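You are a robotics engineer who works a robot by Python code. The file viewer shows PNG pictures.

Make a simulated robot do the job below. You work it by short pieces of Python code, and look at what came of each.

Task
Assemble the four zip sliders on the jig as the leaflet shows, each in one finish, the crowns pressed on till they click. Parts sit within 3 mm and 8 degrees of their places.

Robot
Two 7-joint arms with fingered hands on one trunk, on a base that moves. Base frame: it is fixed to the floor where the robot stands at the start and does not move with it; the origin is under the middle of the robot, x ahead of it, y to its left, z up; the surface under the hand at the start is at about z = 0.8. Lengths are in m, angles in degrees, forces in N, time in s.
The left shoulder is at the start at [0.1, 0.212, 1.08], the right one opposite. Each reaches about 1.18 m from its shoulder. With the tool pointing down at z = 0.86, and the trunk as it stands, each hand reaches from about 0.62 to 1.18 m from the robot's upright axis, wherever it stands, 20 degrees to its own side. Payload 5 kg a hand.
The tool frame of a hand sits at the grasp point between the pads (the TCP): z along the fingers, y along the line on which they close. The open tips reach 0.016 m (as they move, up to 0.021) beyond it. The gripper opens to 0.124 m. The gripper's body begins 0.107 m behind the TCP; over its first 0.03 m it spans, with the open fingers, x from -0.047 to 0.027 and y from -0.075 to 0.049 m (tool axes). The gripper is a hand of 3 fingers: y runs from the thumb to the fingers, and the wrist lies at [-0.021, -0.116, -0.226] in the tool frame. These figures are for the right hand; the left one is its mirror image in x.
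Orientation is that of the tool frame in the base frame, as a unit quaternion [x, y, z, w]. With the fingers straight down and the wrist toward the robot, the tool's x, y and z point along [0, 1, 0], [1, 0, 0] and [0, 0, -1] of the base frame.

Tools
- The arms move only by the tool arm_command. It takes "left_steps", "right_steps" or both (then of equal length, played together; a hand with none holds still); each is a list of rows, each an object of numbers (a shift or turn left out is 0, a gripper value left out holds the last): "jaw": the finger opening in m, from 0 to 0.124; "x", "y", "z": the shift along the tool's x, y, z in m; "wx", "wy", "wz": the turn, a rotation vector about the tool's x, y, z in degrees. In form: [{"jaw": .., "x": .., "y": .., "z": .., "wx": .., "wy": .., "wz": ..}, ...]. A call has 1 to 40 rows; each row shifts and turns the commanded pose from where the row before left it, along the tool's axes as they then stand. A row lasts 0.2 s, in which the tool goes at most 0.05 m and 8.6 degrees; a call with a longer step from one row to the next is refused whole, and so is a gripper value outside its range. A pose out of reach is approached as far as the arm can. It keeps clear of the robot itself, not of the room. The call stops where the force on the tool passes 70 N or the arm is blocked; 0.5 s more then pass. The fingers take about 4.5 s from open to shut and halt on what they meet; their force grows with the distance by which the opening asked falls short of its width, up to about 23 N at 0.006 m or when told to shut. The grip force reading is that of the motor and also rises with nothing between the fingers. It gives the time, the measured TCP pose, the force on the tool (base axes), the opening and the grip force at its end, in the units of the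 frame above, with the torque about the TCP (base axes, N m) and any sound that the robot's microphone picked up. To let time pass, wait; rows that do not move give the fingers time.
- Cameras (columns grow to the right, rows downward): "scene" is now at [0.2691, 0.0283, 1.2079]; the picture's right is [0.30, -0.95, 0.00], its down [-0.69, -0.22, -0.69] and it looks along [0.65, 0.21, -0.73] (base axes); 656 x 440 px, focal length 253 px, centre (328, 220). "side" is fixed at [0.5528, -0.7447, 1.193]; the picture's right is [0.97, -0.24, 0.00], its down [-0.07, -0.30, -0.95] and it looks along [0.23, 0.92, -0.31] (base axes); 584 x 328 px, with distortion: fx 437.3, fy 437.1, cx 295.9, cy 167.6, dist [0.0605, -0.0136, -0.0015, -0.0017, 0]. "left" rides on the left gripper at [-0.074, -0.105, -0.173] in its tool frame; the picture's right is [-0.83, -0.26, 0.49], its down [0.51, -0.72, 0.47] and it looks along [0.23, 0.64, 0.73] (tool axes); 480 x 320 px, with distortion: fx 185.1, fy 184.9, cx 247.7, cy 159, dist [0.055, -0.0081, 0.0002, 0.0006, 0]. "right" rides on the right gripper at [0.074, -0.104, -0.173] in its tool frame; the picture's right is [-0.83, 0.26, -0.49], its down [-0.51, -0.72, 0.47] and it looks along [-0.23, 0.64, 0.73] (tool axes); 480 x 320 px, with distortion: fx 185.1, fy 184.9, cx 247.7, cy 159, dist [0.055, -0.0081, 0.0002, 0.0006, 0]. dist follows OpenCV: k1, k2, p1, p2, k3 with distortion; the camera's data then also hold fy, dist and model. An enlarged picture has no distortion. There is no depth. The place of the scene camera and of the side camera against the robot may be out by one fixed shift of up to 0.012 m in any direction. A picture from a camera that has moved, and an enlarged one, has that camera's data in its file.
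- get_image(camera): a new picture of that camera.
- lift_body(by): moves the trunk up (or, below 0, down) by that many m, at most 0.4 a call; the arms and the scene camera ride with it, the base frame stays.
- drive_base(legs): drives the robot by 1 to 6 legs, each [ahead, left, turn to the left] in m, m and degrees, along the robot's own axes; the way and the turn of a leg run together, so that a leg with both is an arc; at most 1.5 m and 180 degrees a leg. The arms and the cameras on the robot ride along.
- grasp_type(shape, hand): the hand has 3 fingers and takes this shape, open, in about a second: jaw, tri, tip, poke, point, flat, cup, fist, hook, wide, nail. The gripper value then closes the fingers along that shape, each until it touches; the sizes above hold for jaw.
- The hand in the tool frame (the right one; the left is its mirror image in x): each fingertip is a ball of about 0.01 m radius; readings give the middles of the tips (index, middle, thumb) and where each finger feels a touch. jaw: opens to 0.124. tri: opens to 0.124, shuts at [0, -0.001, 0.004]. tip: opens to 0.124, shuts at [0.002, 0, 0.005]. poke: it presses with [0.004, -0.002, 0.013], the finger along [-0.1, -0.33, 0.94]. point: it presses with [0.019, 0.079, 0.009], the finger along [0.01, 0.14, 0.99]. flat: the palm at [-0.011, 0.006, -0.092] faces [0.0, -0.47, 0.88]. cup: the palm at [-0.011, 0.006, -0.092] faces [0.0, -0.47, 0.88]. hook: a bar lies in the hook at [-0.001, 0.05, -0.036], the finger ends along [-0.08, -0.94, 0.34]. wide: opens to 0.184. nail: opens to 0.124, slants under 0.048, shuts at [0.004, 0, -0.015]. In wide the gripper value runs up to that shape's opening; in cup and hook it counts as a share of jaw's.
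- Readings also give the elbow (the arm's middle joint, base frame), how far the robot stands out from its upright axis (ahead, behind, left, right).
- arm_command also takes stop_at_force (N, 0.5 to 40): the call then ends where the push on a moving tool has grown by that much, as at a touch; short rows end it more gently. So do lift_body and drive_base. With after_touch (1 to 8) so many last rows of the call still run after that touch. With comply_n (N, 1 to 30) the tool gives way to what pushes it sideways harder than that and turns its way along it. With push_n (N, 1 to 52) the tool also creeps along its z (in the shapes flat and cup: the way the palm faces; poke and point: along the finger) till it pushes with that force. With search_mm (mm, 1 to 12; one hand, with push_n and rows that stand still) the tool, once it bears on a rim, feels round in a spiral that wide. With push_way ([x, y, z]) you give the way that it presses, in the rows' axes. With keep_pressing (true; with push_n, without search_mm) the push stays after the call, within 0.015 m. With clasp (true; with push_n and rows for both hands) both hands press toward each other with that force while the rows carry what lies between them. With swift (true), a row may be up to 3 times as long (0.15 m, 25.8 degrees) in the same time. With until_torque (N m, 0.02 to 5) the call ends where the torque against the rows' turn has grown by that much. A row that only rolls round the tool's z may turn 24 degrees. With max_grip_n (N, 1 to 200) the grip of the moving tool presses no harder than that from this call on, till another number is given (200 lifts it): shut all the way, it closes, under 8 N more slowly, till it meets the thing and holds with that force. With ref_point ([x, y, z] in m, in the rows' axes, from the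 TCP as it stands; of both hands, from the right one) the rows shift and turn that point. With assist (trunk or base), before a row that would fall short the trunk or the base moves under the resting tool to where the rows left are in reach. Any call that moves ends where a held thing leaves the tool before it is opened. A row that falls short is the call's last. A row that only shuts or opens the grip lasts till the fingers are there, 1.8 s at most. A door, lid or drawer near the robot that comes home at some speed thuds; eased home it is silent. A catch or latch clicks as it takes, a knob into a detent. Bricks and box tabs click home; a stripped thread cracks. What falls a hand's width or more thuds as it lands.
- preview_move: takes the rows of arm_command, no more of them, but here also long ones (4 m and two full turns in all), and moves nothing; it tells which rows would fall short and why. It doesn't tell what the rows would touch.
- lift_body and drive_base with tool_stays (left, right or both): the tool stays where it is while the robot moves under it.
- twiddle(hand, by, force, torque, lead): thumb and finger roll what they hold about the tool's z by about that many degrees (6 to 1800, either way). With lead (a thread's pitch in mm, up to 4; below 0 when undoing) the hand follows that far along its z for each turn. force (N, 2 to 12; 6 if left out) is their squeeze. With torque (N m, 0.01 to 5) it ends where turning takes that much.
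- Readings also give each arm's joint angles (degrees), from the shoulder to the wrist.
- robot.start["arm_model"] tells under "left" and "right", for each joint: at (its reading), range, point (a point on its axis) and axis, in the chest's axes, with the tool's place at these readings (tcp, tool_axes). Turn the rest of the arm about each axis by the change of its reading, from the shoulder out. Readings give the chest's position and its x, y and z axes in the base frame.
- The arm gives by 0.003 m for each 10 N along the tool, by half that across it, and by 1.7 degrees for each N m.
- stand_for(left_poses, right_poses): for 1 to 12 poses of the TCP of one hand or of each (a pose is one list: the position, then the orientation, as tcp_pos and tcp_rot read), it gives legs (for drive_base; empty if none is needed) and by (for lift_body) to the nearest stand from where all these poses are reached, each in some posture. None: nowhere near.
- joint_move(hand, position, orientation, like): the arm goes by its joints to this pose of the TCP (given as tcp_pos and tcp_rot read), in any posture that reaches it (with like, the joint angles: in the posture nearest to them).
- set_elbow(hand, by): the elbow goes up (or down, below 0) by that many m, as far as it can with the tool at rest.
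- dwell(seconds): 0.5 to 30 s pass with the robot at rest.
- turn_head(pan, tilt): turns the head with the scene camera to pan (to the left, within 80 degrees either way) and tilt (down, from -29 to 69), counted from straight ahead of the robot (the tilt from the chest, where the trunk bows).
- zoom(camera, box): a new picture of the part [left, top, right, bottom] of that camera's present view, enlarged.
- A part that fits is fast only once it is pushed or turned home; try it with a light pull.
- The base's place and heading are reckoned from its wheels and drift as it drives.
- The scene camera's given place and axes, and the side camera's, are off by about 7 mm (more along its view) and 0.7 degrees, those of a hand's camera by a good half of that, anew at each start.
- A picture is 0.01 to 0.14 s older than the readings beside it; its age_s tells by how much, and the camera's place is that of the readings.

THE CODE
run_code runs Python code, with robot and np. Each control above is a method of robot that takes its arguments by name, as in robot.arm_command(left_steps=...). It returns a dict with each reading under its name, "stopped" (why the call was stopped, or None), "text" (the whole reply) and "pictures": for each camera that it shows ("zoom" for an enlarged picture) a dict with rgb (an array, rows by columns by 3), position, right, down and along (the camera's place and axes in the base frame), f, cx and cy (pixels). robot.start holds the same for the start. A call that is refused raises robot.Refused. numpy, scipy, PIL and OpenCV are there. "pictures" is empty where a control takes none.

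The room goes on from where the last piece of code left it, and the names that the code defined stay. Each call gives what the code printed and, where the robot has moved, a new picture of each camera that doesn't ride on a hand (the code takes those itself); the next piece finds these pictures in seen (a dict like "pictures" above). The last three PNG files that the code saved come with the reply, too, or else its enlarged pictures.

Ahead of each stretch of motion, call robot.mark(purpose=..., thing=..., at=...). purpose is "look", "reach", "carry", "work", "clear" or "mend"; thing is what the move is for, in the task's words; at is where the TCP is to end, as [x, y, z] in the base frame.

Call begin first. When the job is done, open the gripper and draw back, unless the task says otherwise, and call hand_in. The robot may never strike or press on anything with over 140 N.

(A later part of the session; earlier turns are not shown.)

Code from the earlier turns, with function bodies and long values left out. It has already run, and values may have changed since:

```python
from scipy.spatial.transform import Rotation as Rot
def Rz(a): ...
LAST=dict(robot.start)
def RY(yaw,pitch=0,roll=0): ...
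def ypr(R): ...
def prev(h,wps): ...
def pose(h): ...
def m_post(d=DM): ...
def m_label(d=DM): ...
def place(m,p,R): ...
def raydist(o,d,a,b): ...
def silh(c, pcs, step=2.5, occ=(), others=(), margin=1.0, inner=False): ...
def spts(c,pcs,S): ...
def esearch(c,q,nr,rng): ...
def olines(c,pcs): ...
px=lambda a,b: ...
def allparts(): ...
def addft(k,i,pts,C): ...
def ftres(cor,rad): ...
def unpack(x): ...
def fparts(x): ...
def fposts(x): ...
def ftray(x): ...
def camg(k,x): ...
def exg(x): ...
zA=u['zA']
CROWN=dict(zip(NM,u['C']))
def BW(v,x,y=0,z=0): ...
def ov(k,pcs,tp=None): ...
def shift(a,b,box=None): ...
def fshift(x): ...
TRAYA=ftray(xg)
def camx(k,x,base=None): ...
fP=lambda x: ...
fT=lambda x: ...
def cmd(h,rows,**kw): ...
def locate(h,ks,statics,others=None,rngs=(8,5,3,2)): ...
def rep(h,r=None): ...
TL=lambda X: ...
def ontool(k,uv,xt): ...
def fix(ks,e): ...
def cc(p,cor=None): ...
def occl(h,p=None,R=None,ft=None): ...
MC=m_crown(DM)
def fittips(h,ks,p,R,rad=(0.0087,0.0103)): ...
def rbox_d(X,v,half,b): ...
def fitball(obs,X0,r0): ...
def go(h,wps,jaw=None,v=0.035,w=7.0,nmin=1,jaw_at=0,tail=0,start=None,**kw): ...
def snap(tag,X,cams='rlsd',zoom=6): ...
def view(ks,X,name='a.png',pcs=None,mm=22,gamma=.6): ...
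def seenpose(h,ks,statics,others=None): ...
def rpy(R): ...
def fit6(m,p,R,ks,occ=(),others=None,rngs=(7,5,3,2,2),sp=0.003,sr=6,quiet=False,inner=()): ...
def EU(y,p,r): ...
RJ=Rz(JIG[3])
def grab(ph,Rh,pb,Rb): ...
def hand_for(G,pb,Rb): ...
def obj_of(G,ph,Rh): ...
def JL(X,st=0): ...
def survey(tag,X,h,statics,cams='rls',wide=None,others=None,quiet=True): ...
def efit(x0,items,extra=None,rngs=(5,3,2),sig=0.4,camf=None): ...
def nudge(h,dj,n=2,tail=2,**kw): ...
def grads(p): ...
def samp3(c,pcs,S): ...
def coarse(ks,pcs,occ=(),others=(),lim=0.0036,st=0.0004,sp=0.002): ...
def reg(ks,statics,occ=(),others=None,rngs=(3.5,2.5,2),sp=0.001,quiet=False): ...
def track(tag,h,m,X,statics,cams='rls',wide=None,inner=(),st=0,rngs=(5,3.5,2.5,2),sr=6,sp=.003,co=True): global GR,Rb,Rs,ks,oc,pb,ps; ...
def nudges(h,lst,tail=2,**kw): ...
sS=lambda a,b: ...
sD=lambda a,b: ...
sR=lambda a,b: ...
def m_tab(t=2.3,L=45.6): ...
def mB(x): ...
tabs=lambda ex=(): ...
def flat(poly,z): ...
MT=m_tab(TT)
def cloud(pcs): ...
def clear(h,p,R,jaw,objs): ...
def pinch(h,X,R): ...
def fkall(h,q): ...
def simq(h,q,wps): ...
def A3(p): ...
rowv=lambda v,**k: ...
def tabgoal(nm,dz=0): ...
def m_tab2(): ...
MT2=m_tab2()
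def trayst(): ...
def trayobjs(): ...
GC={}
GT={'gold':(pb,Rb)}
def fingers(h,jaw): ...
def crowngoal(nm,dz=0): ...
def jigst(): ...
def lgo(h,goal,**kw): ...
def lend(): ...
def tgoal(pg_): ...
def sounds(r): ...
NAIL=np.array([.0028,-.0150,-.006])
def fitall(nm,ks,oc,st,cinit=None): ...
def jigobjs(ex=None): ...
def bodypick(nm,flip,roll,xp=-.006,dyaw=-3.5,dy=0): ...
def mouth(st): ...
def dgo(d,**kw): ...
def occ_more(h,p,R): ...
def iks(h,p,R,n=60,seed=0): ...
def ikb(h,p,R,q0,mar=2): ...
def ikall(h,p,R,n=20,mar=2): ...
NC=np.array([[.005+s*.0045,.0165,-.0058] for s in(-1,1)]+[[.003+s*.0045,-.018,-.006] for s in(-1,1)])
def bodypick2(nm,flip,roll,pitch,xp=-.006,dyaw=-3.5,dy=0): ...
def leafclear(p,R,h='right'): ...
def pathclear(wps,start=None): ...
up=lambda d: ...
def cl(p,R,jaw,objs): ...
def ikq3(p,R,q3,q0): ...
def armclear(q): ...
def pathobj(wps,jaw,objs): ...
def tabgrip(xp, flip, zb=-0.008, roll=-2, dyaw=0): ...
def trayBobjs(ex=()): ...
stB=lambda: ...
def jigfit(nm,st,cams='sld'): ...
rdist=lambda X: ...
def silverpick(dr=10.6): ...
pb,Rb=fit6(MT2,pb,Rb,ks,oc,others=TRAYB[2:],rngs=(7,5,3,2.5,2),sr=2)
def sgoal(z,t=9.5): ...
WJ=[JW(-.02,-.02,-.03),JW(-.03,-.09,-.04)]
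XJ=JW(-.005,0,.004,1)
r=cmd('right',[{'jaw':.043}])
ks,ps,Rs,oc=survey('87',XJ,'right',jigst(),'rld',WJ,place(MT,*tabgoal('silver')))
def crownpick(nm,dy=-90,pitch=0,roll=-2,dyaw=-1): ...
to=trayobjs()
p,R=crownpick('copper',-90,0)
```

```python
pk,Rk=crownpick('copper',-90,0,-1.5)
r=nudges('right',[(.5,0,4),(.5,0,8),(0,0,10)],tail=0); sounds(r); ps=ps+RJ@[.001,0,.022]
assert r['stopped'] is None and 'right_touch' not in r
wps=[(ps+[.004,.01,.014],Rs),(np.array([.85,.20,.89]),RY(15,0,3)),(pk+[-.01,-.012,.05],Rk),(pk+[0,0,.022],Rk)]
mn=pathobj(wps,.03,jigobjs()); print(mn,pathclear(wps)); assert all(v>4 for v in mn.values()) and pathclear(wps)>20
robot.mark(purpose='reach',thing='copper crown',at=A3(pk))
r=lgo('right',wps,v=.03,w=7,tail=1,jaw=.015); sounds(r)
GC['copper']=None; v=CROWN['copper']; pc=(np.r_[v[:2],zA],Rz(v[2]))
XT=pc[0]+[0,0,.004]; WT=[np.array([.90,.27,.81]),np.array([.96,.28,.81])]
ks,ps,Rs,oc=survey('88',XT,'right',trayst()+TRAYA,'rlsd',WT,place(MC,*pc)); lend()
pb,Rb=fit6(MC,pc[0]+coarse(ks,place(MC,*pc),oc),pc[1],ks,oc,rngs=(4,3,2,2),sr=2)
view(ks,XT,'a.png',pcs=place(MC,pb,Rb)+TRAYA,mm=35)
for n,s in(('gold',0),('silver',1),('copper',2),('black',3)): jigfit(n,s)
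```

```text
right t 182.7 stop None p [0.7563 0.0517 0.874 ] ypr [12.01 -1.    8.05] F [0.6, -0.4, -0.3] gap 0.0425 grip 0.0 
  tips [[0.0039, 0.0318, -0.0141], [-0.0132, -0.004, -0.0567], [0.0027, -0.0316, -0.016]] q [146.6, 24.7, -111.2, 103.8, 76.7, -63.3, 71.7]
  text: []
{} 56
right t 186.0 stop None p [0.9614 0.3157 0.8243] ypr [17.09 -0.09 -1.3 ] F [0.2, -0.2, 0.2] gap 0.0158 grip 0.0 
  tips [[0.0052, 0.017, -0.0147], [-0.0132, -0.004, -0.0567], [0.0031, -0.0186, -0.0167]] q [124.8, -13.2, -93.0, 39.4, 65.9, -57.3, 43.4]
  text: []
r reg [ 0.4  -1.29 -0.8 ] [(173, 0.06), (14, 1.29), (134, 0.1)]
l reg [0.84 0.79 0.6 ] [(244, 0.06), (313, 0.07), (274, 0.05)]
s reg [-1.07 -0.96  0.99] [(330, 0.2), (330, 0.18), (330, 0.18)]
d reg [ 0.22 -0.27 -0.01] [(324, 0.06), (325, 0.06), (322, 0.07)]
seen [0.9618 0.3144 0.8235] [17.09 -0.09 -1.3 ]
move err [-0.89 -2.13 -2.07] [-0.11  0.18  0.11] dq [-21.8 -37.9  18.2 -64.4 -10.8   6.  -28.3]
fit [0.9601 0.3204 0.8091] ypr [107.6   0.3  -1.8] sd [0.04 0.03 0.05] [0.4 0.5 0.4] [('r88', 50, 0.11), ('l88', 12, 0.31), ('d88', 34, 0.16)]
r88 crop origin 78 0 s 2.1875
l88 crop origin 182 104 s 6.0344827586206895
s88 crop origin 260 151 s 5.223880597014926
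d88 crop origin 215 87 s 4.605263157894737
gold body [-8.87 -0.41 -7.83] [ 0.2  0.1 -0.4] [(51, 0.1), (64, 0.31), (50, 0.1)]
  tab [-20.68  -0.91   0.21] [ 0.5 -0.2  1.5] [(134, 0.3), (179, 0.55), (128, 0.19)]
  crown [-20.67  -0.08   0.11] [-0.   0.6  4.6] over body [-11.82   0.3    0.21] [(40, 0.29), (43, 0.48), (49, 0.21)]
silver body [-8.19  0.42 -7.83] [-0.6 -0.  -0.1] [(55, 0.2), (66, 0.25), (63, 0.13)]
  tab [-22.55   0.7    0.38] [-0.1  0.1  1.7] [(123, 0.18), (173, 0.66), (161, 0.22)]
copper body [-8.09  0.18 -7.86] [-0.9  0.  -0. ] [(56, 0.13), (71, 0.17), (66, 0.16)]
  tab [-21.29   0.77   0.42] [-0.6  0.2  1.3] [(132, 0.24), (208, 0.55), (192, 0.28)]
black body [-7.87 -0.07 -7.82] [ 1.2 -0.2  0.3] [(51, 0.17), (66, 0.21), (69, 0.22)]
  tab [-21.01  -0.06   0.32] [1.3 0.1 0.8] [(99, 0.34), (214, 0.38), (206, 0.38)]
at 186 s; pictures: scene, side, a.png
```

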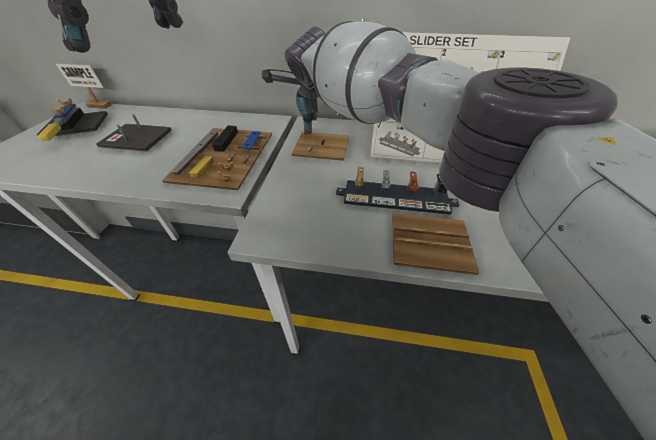

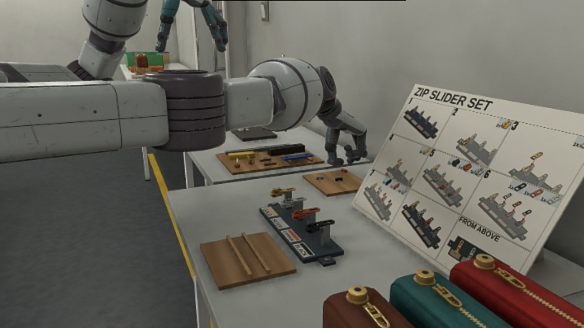

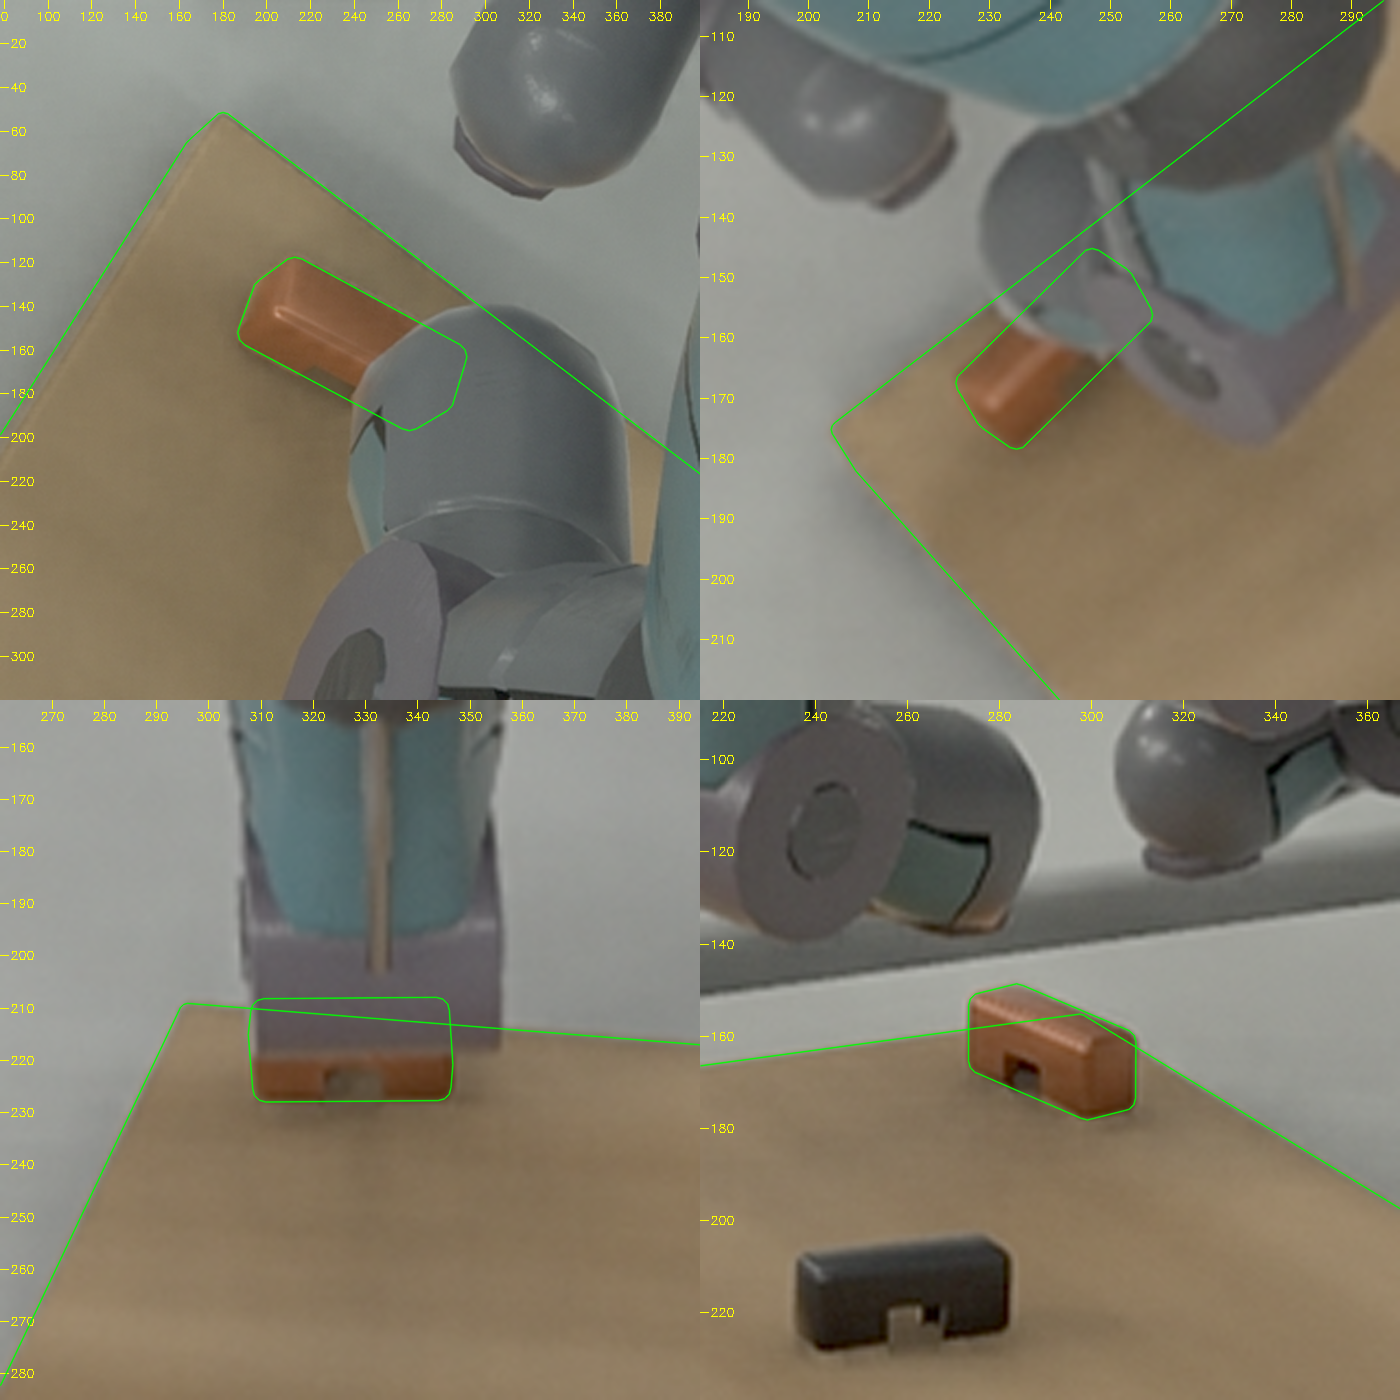

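```python
CROWN['copper']=np.array([.9601,.3204,107.7]); pk,Rk=crownpick('copper',-90,0,-2,dyaw=-2.5)
r=lgo('right',[(pk+[0,0,.013],Rk),(pk+[0,0,.001],Rk)],v=.007,tail=1,stop_at_force=4); sounds(r)
ks,ps,Rs,oc=survey('89',XT,'right',trayst()+TRAYA,'rld',WT,place(MC,*pc)); lend()
pb,Rb=fit6(MC,*pc,ks,oc,rngs=(4,3,2,2),sr=1); GR=grab(ps,Rs,pb,Rb); print(GR[0]*1000)
view(ks,XT,'a.png',pcs=place(MC,pb,Rb),mm=30)
```

```text
right t 187.2 stop None p [0.9627 0.3197 0.805 ] ypr [15.37 -0.02 -2.01] F [1.1, -0.1, 0.7] gap 0.0158 grip 0.0 
  tips [[0.0052, 0.017, -0.0147], [-0.0132, -0.004, -0.0567], [0.0031, -0.0186, -0.0167]] q [123.6, -13.7, -93.9, 39.1, 63.5, -56.5, 46.6]
  text: []
r reg [ 0.13 -2.8  -0.77] [(166, 0.07), (123, 0.08)]
l reg [0.84 0.77 0.5 ] [(242, 0.06), (319, 0.06), (273, 0.05)]
d reg [ 0.23 -0.28 -0.01] [(292, 0.07), (290, 0.06), (286, 0.07)]
seen [0.9628 0.3169 0.8042] [15.37 -0.02 -2.01]
move err [ 0.44  0.11 -0.55] [-0.02 -0.01  0.17] dq [-1.2 -0.5 -0.9 -0.3 -2.4  0.8  3.2]
fit [0.96   0.3204 0.8092] ypr [107.3  -0.3  -0.7] sd [0.06 0.03 0.08] [0.6 0.5 0.4] [('r89', 56, 0.14), ('l89', 7, 0.31), ('d89', 21, 0.27)]
[ 4.1724 -1.5993 -5.0659]
r89 crop origin 68 0 s 2.1875
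l89 crop origin 192 112 s 7.142857142857143
d89 crop origin 226 98 s 5.384615384615385
at 187 s; pictures: scene, side, a.png
```

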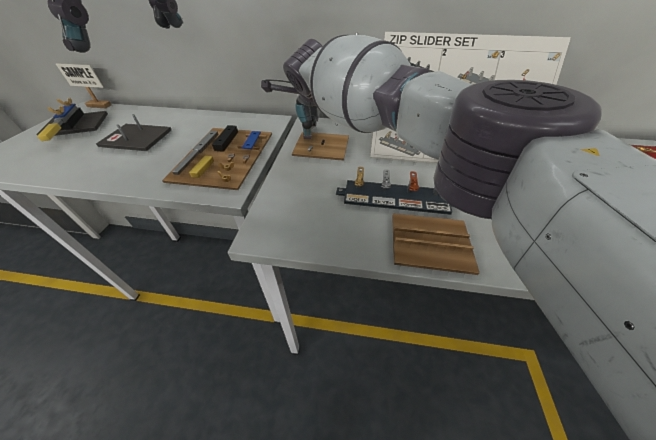

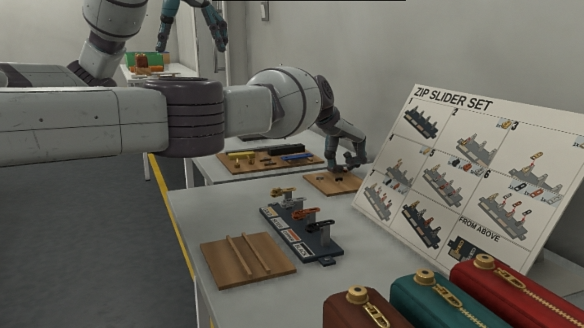

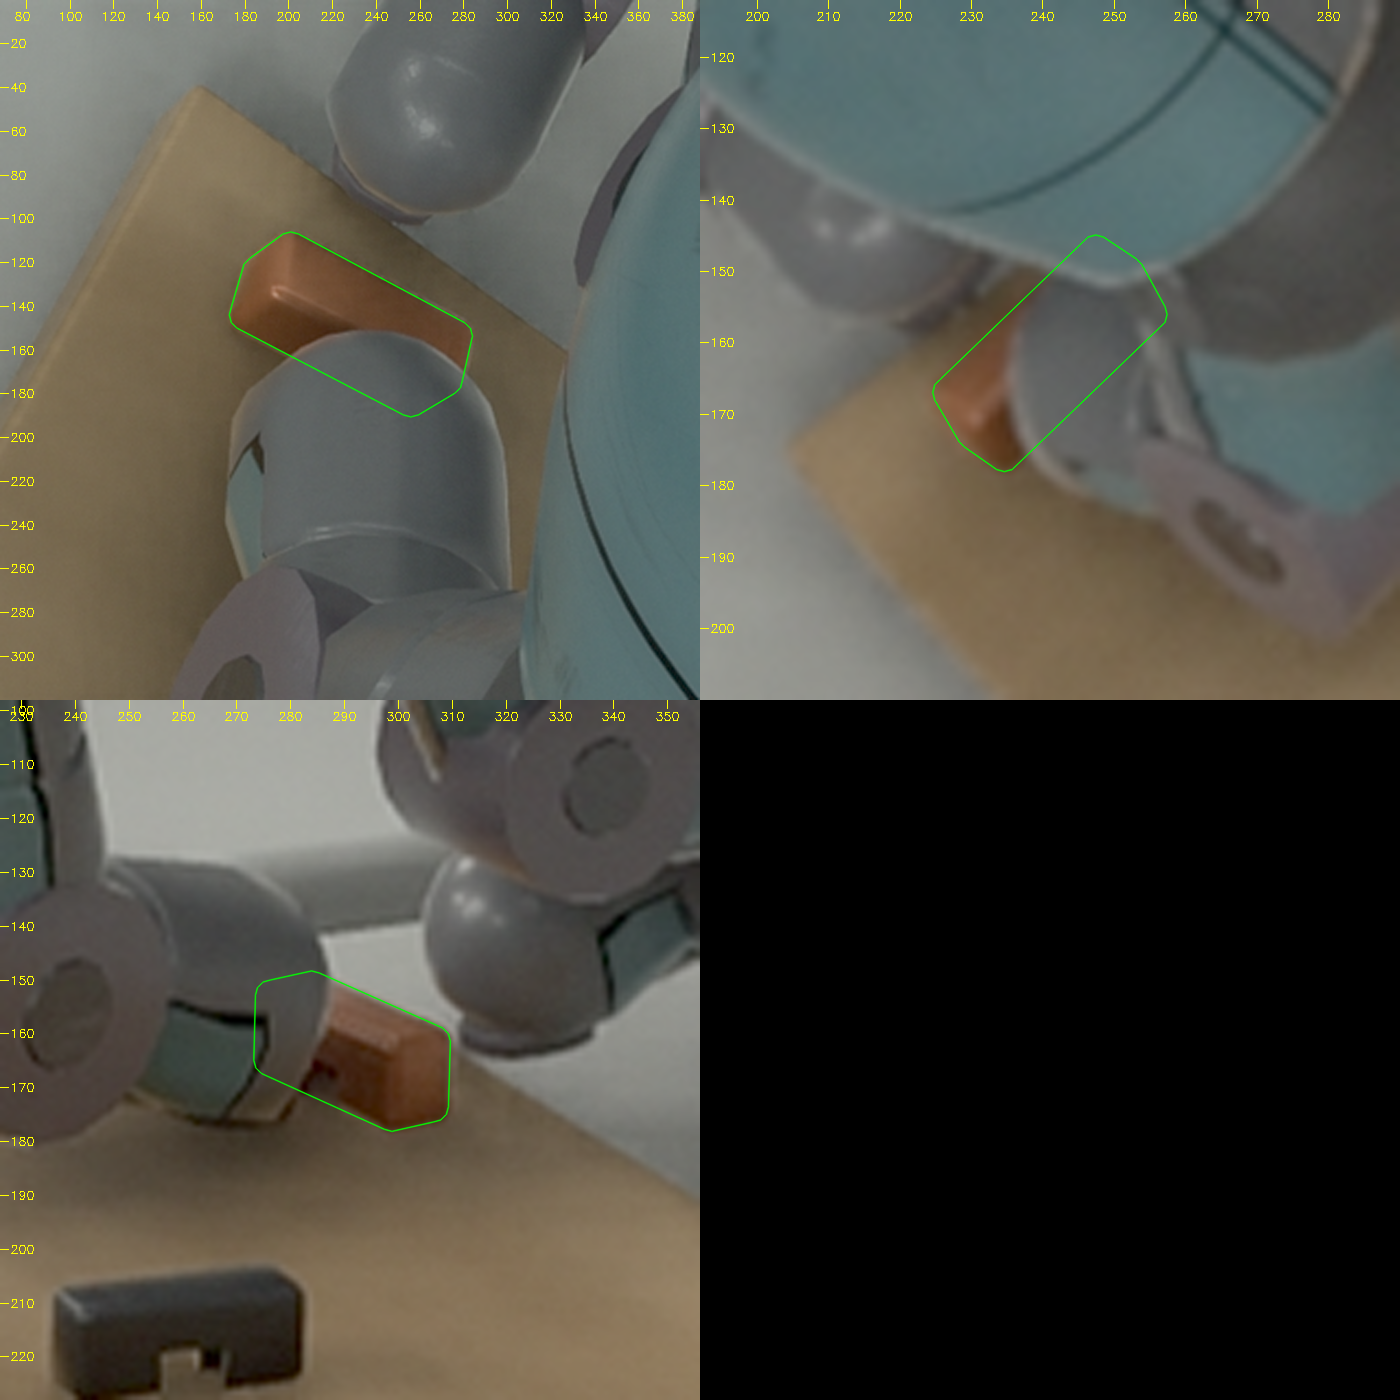

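```python
r=cmd('right',[{'y':-.001,'jaw':.0105}]); sounds(r)
r=cmd('right',[{'x':0.0}]*3,push_n=3); sounds(r)
r=cmd('right',[{'jaw':0.0},{'x':0.0}],push_n=3,max_grip_n=6); sounds(r)
GR=(np.array([.0042,-.0005,-.0057]),GR[1])
track('90','right',MC,XT,trayst()+TRAYA,cams='rld',wide=WT,sr=3); print(GR[0]*1000,rpy(Rb))
view(ks,XT,'a.png',pcs=place(MC,pb,Rb),mm=25)
```

```text
right t 187.8 stop None p [0.9615 0.3187 0.8046] ypr [15.47 -0.07 -1.98] F [0.5, 0.9, 0.6] gap 0.0132 grip 2.0 
  tips [[0.0052, 0.0159, -0.0156], [-0.0131, -0.0041, -0.0587], [0.0033, -0.0167, -0.017]] q [123.6, -13.6, -93.9, 39.3, 63.5, -56.5, 46.7]
  text: []
right t 189.0 stop None p [0.9629 0.3192 0.8016] ypr [15.42 -0.09 -1.94] F [0.7, 0.2, 3.5] gap 0.0108 grip 0.0 
  tips [[0.0048, 0.0151, -0.015], [-0.0131, -0.0041, -0.0568], [0.0026, -0.0157, -0.0177]] q [123.4, -13.7, -93.9, 39.1, 63.3, -56.4, 46.8]
  extra {'right_mean force': [-0.14, -0.06, 1.53], 'right_touch': [[0.0112, 0.0092, -0.0047], None, [0.003, -0.0157, -0.0056]]}
  text: []
right t 190.3 stop None p [0.963  0.3189 0.8011] ypr [15.44 -0.11 -1.93] F [-0.2, -0.1, 2.3] gap 0.0038 grip 6.1 
  tips [[0.0059, 0.0109, -0.0148], [-0.0129, -0.0049, -0.0664], [0.0022, -0.0123, -0.0166]] q [123.4, -13.6, -93.8, 39.2, 63.2, -56.4, 46.7]
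  extra {'right_mean force': [0.0, -0.51, 1.4], 'right_touch': [[0.0045, 0.0032, -0.0131], None, [0.0045, -0.0035, -0.0144]]}
  text: []
r reg [-0.97 -2.13  0.37] [(132, 0.14), (109, 0.09)]
l reg [0.84 0.75 0.51] [(238, 0.06), (308, 0.06), (268, 0.06)]
d reg [ 0.23 -0.42  0.05] [(284, 0.08), (290, 0.08), (283, 0.07)]
seen [0.962  0.3168 0.8015] [15.44 -0.11 -1.93]
fit [0.9601 0.3199 0.8092] ypr [112.6   2.4   7.9] sd [0.09 0.05 0.11] [0.8 1.1 0.8] [('r90', 31, 0.15), ('l90', 4, 0.42), ('d90', 13, 0.31)]
pred [242.34 175.15 -46.46] [98.6 -0.2 -0.6] fit [242.08 174.41 -44.42] [103.8   2.4   7.9]
[ 3.4911 -0.7772 -7.7534] [112.5814   2.3551   7.8589]
r90 crop origin 97 18 s 2.611940298507463
l90 crop origin 200 121 s 8.536585365853659
d90 crop origin 237 109 s 6.481481481481482
at 190 s; pictures: scene, side, a.png
```

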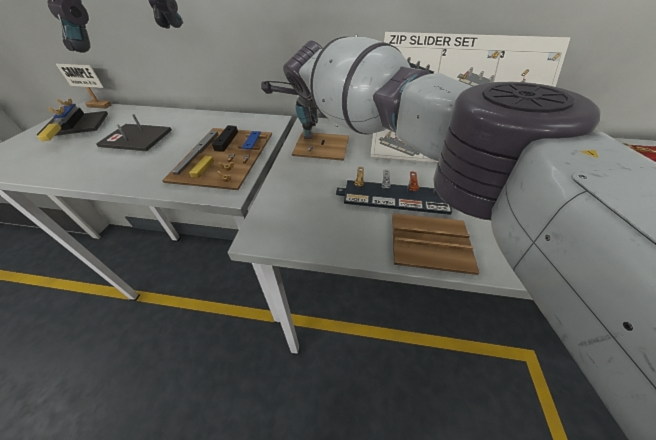

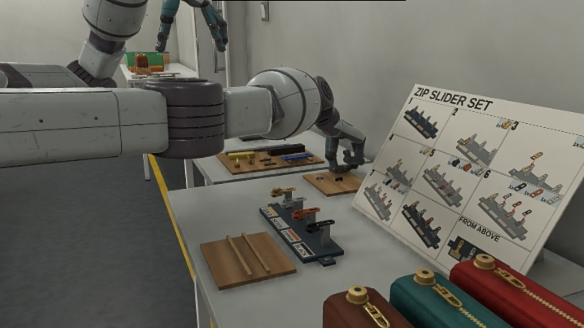

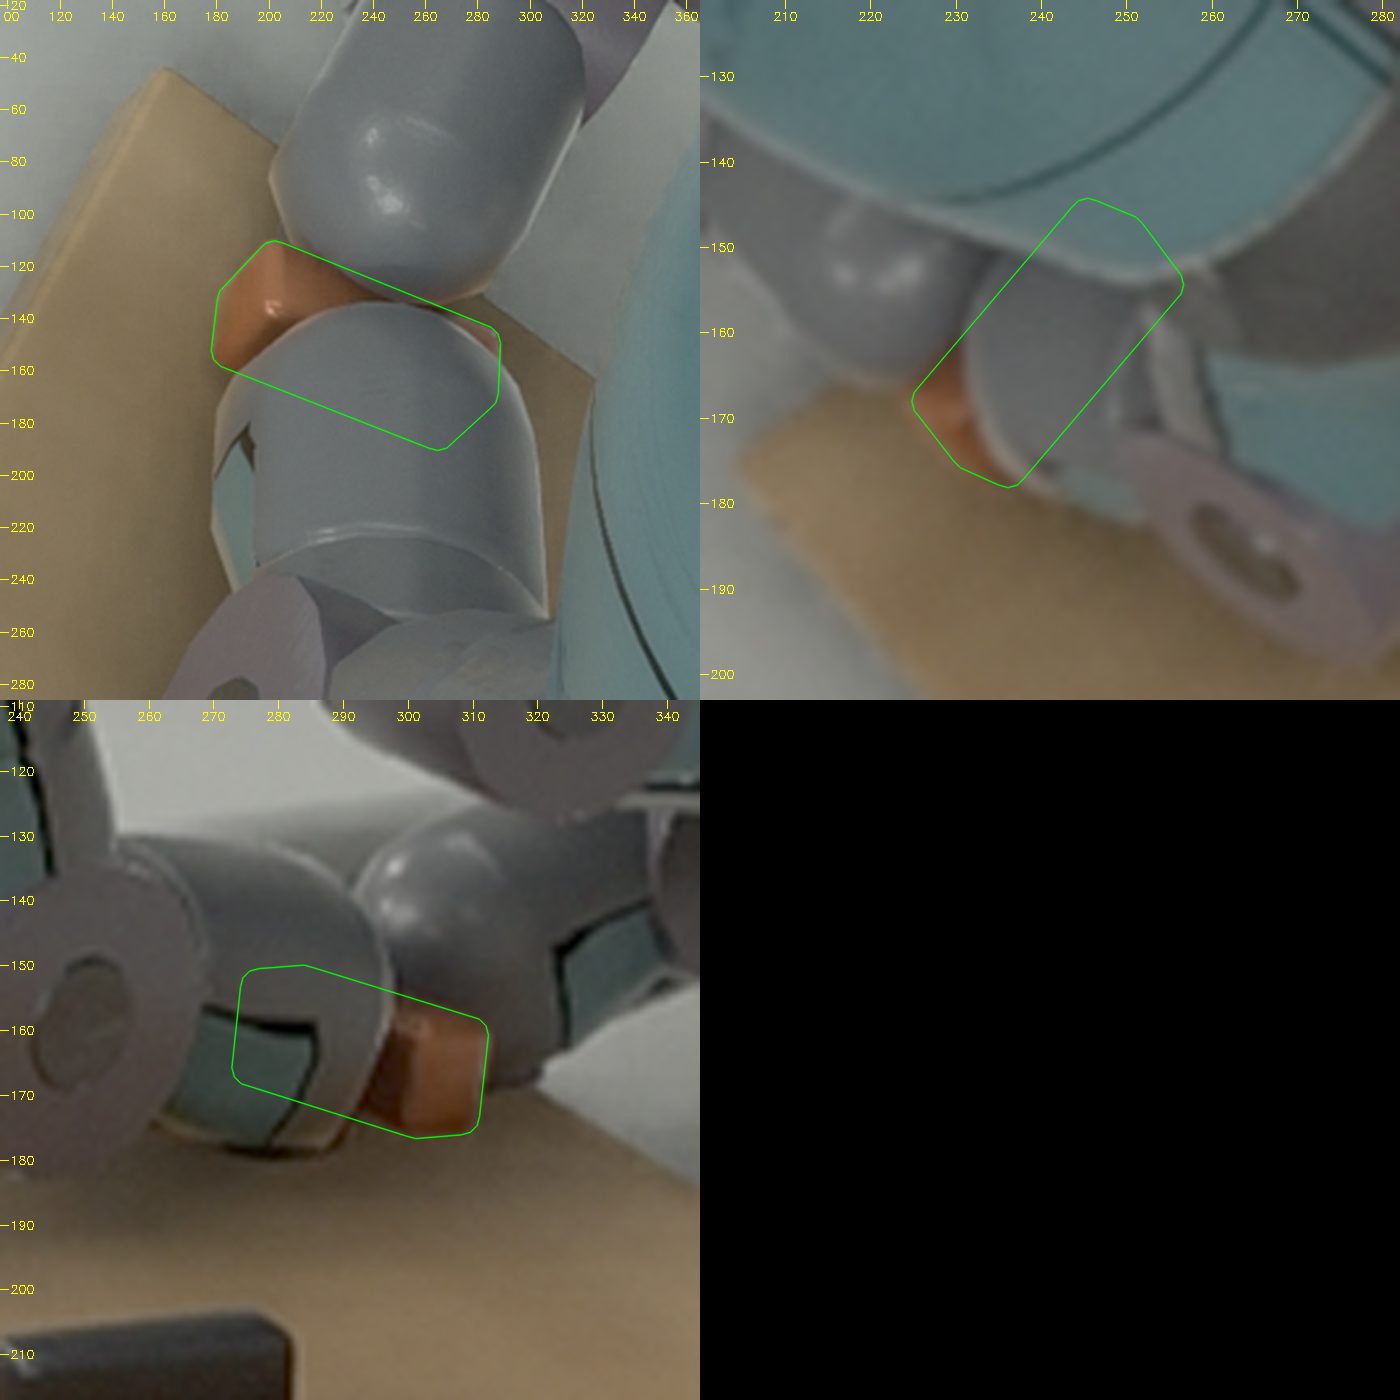

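```python
robot.mark(purpose='carry',thing='copper crown',at=A3(crowngoal('copper',-.003)[0]))
r=cmd('right',[up(.003),up(.006),up(.008),up(.008)]); sounds(r)
track('91','right',MC,XT+[0,0,.023],trayst()+TRAYA,cams='rld',wide=WT,sr=3); print(GR[0]*1000,rpy(Rb))
view(ks,pb+[0,0,.004],'a.png',pcs=place(MC,pb,Rb),mm=25)
```

```text
right t 191.7 stop None p [0.9618 0.3199 0.8263] ypr [15.42  0.07 -2.04] F [-0.3, -0.1, -0.1] gap 0.0038 grip 5.9 
  tips [[0.0059, 0.0109, -0.0148], [-0.013, -0.0041, -0.0713], [0.0022, -0.0123, -0.0166]] q [124.7, -13.5, -92.5, 39.6, 63.6, -58.0, 46.1]
  extra {'right_touch': [[0.0051, 0.0027, -0.0135], None, [0.0029, -0.0043, -0.0141]]}
  text: []
r reg [ 0.17 -2.14 -0.41] [(106, 0.06), (18, 0.81), (131, 0.1)]
l reg [0.9  0.72 0.63] [(208, 0.06), (323, 0.06), (277, 0.06)]
d reg [ 0.33 -0.2  -0.08] [(214, 0.15), (339, 0.07), (339, 0.08)]
seen [0.9619 0.3178 0.8259] [15.42  0.07 -2.04]
fit [0.9591 0.3208 0.8332] ypr [113.2  -1.2  16.7] sd [0.08 0.05 0.1 ] [0.8 1.2 0.9] [('r91', 28, 0.17), ('l91', 6, 0.18), ('d91', 13, 0.2)]
pred [242.15 175.42 -19.99] [103.8   2.2   7.7] fit [241.21 175.5  -20.41] [104.5  -1.2  16.7]
[ 3.6782 -1.7159 -7.3698] [113.2379  -1.1625  16.6668]
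r91 crop origin 96 18 s 2.611940298507463
l91 crop origin 202 120 s 8.333333333333334
d91 crop origin 236 107 s 6.481481481481482
at 192 s; pictures: scene, side, a.png
```

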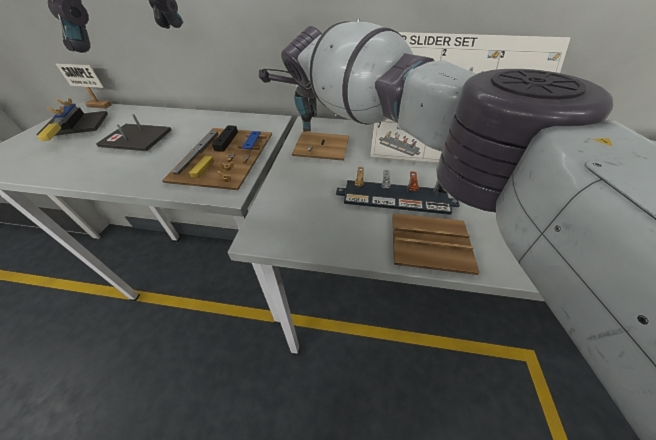

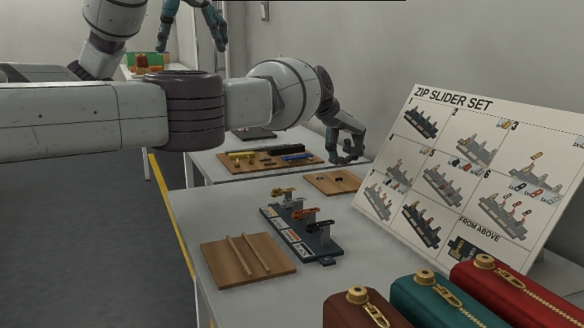

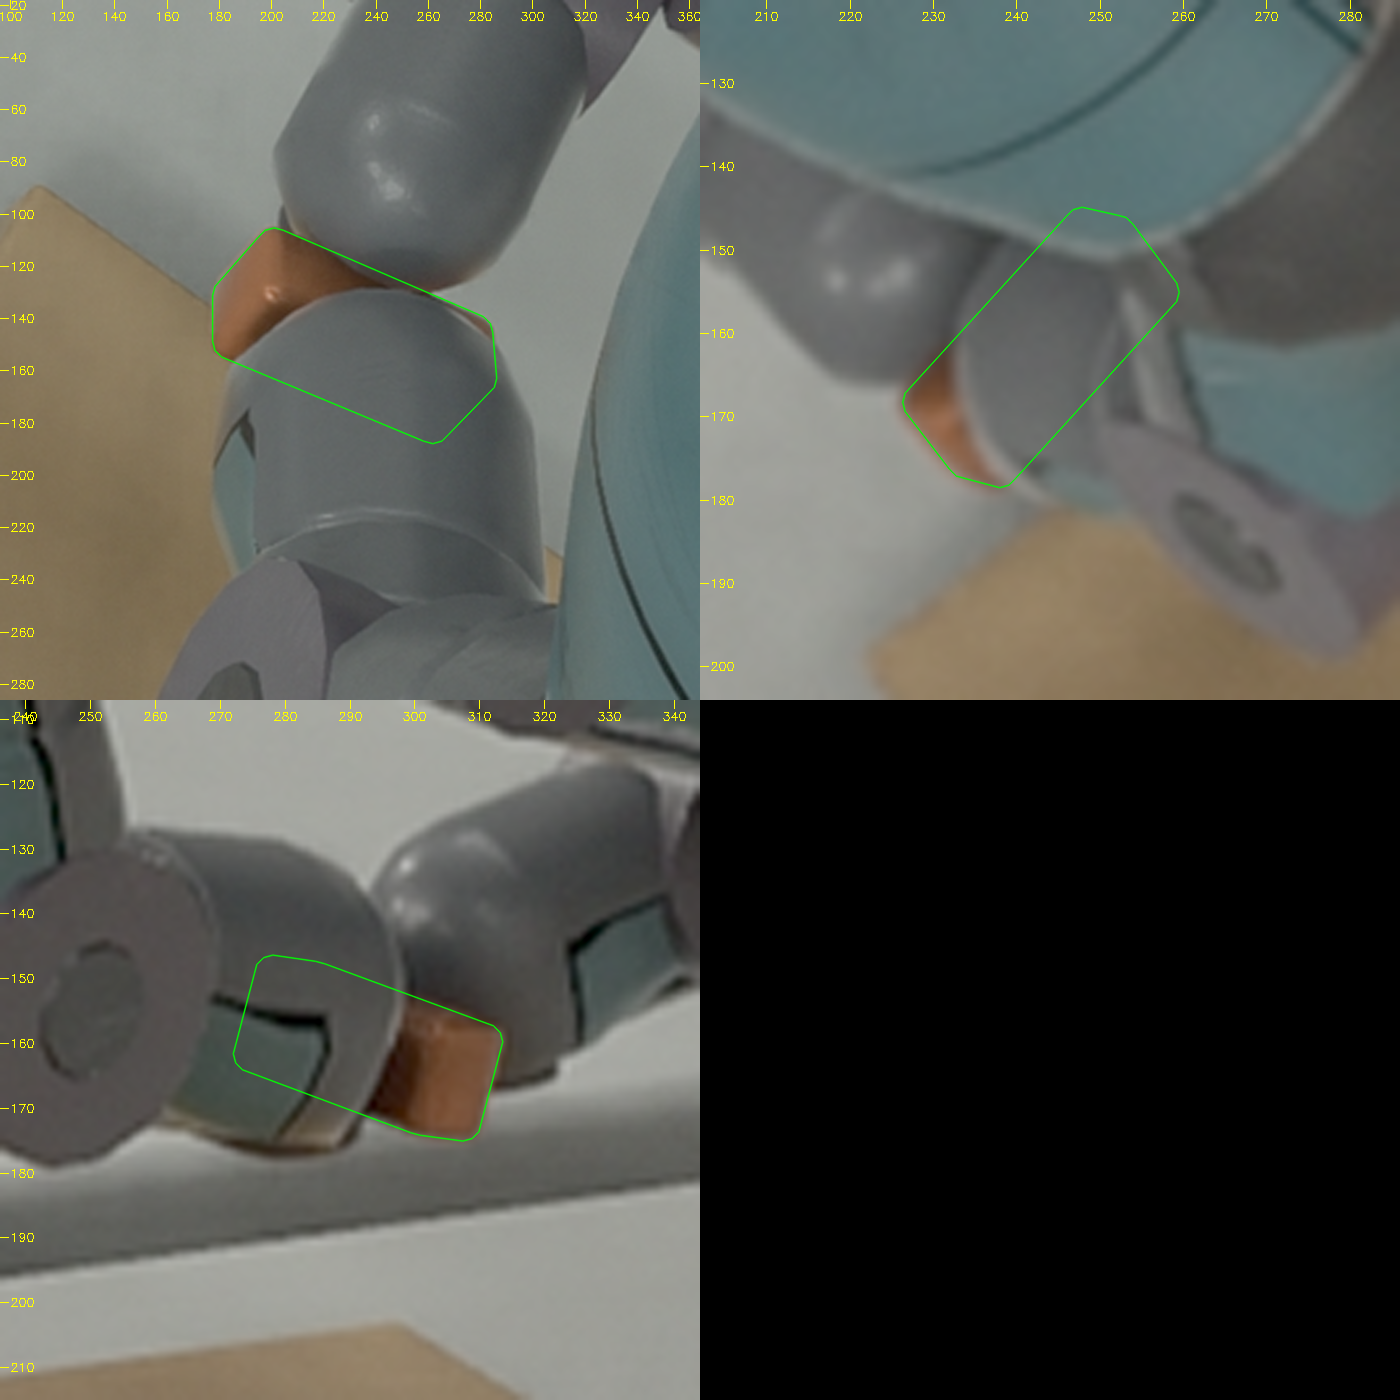

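```python
def cgoal(nm,dz,roll=0,flip=True):
    p,R=crowngoal(nm,dz); return p,R@Rz(180 if flip else 0)@Rot.from_euler('x',roll,degrees=True).as_matrix()
for rl in(0,4,7):
    pe,Re=hand_for(GR,*cgoal('copper',.0048,rl)); print(rl,ypr(Re).round(1),cl(pe,Re,.004,jigobjs()),cl(pe,Re,.010,jigobjs()))
ph,Rh=hand_for(GR,*cgoal('copper',.014,4))
wps=[(ps+[-.008,-.012,.022],Rs),(np.array([.84,.15,.90]),RY(50,0,-7)),(ph+[.004,.025,.03],RY(ypr(Rh)[0]-6,*ypr(Rh)[1:])),(ph,Rh)]
qs=simq('right',LAST['right_joint angles'],wps+[(pe,Rh)]); print(pathobj(wps,.004,jigobjs()),pathclear(wps),min(armclear(q) for q in qs),qs[-1].round(0))
rr=prev('right',wps+[(pe,Rh)])
```

```text
0 [ 89.6   1.3 -18.7] {'post2:t1': 3.9, 'copperB:i1': 4.8, 'copperB:t1': 0.3, 'blackB:t1': 3.7, 'blackB:t2': 1.9, 'copperT:i1': 4.1, 'copperT:t1': -1.0, 'blackT:t1': 3.5, 'blackT:t2': 1.5} {'post3:t2': 3.8, 'copperB:t1': 1.0, 'blackB:t1': 0.9, 'blackB:t2': -0.8, 'copperT:t1': 0.6, 'blackT:t1': 0.8, 'blackT:t2': -1.1}
4 [ 89.8   0.7 -14.7] {'post2:t1': 4.5, 'copperB:i1': 4.8, 'copperB:t1': 1.0, 'blackB:t2': 4.1, 'copperT:i1': 3.5, 'copperT:t1': -0.5, 'blackT:t2': 3.6} {'copperB:t1': 1.7, 'blackB:t1': 3.4, 'blackB:t2': 1.6, 'copperT:t1': 1.0, 'blackT:t1': 2.7, 'blackT:t2': 1.0}
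7 [ 89.9   0.2 -11.8] {'post2:t1': 4.9, 'copperB:i1': 4.7, 'copperB:t1': 1.5, 'copperT:i1': 3.1, 'copperT:t1': -0.1} {'copperB:t1': 2.2, 'blackB:t2': 3.6, 'copperT:i1': 4.9, 'copperT:t1': 1.4, 'blackT:t1': 4.5, 'blackT:t2': 2.7}
{} 70 0.078 [111.  41. -74.  95. 115. -58. -46.]
every row is in reach
right fingertips at the last pose, as now bent (base frame): [[0.744, -0.001, 0.87], [0.763, -0.03, 0.921], [0.747, -0.024, 0.867]]
at 192 s; pictures: scene, side
```

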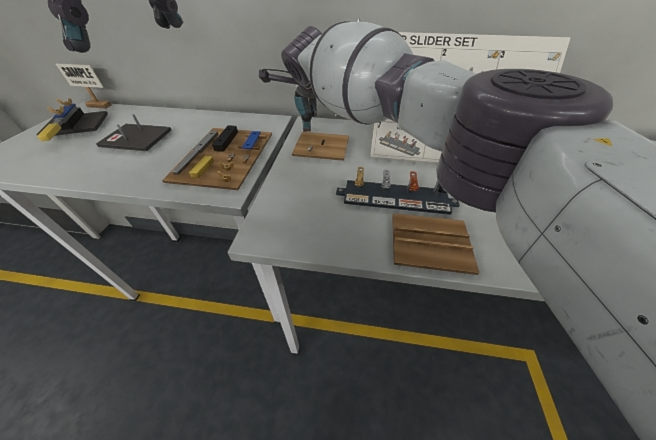

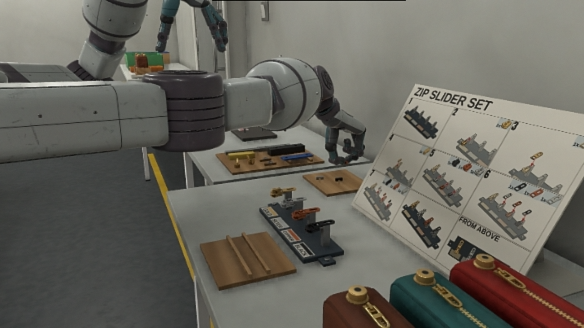

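```python
Rd=RY(70,0,-4.5); pd=np.array([.882,.217,zA+.0022])-Rd@GR[0]
wps=[(ps+[-.008,-.010,.008],RY(21,0,-2)),(pd+[.012,.014,.028],RY(62,0,-4)),(pd+[0,0,.012],Rd),(pd+[0,0,.005],Rd)]
mn=pathobj(wps+[(pd,Rd)],.013,trayobjs()); print(mn,pathclear(wps+[(pd,Rd)])); assert all(v>3 for v in mn.values()) and pathclear(wps+[(pd,Rd)])>15
robot.mark(purpose='mend',thing='copper crown',at=A3(pd))
r=lgo('right',wps,v=.02,w=7); sounds(r)
r=cmd('right',[up(-.002),up(-.002),up(-.0015),up(-.001),up(-.001),up(-.001),up(-.001)],stop_at_force=2.2); sounds(r)
XT=np.array([.882,.217,zA+.004]); WT=[np.array([.90,.27,.81]),np.array([.88,.19,.81])]
track('92','right',MC,XT,trayst()+TRAYA,cams='rls',wide=WT,sr=3); print(GR[0]*1000,rpy(Rb),pb[2]-zA)
view(ks,pb+[0,0,.004],'a.png',pcs=place(MC,pb,Rb),mm=25)
```

```text
{} 20
right t 193.9 stop None p [0.8877 0.2196 0.8126] ypr [69.93 -0.11 -4.58] F [0.7, -0.2, 0.9] gap 0.0038 grip 6.3 
  tips [[0.0059, 0.0109, -0.0148], [-0.013, -0.0041, -0.0713], [0.0022, -0.0123, -0.0166]] q [117.1, 8.7, -80.6, 63.6, 91.4, -53.4, -20.2]
  extra {'right_touch': [[0.0053, 0.0037, -0.0128], None, [0.0041, -0.0044, -0.0134]]}
  text: []
right t 196.0 stop stopped in row 7 (right hand): the force on the tool changed by as much as was asked; the commanded pose now lies on the row's line, as far along as the tool got p [0.8865 0.2192 0.8029] ypr [69.8   0.2  -4.42] F [0.1, 0.6, -0.1] gap 0.0038 grip 6.4 
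  tips [[0.0059, 0.0109, -0.0148], [-0.013, -0.0041, -0.0713], [0.0022, -0.0123, -0.0166]] q [116.5, 8.5, -80.5, 63.3, 91.1, -53.3, -20.4]
  extra {'right_touch': [[0.005, 0.002, -0.0123], None, [0.0045, -0.0049, -0.0125]]}
  text: ["stopped in row 7 (right hand): the force on the tool changed by as much as was asked; the commanded pose now lies on the row's line, as far along as the tool got"]
r reg [-0.32 -1.88  0.01] [(124, 0.1), (168, 0.06), (79, 0.06)]
l reg [0.85 0.67 0.63] [(216, 0.06), (255, 0.05), (141, 0.08)]
s reg [-0.53 -0.92  0.62] [(218, 0.08), (218, 0.09), (218, 0.09)]
seen [0.8862 0.2173 0.8029] [69.8   0.2  -4.42]
fit [0.8818 0.2167 0.8101] ypr [166.8  -0.2  11.2] sd [0.1  0.15 0.17] [1.1 0.9 1.1] [('r92', 27, 0.12), ('l92', 11, 0.35), ('s92', 12, 0.42)]
pred [149.12  84.09 -43.52] [158.9  -1.   14.3] fit [149.05  84.41 -43.54] [158.1  -0.2  11.2]
[ 3.8983 -1.4697 -7.3294] [166.8218  -0.1702  11.2437] 0.000978036120316994
r92 crop origin 107 16 s 2.611940298507463
l92 crop origin 199 116 s 7.608695652173913
s92 crop origin 271 165 s 6.60377358490566
at 196 s; pictures: scene, side, a.png
```

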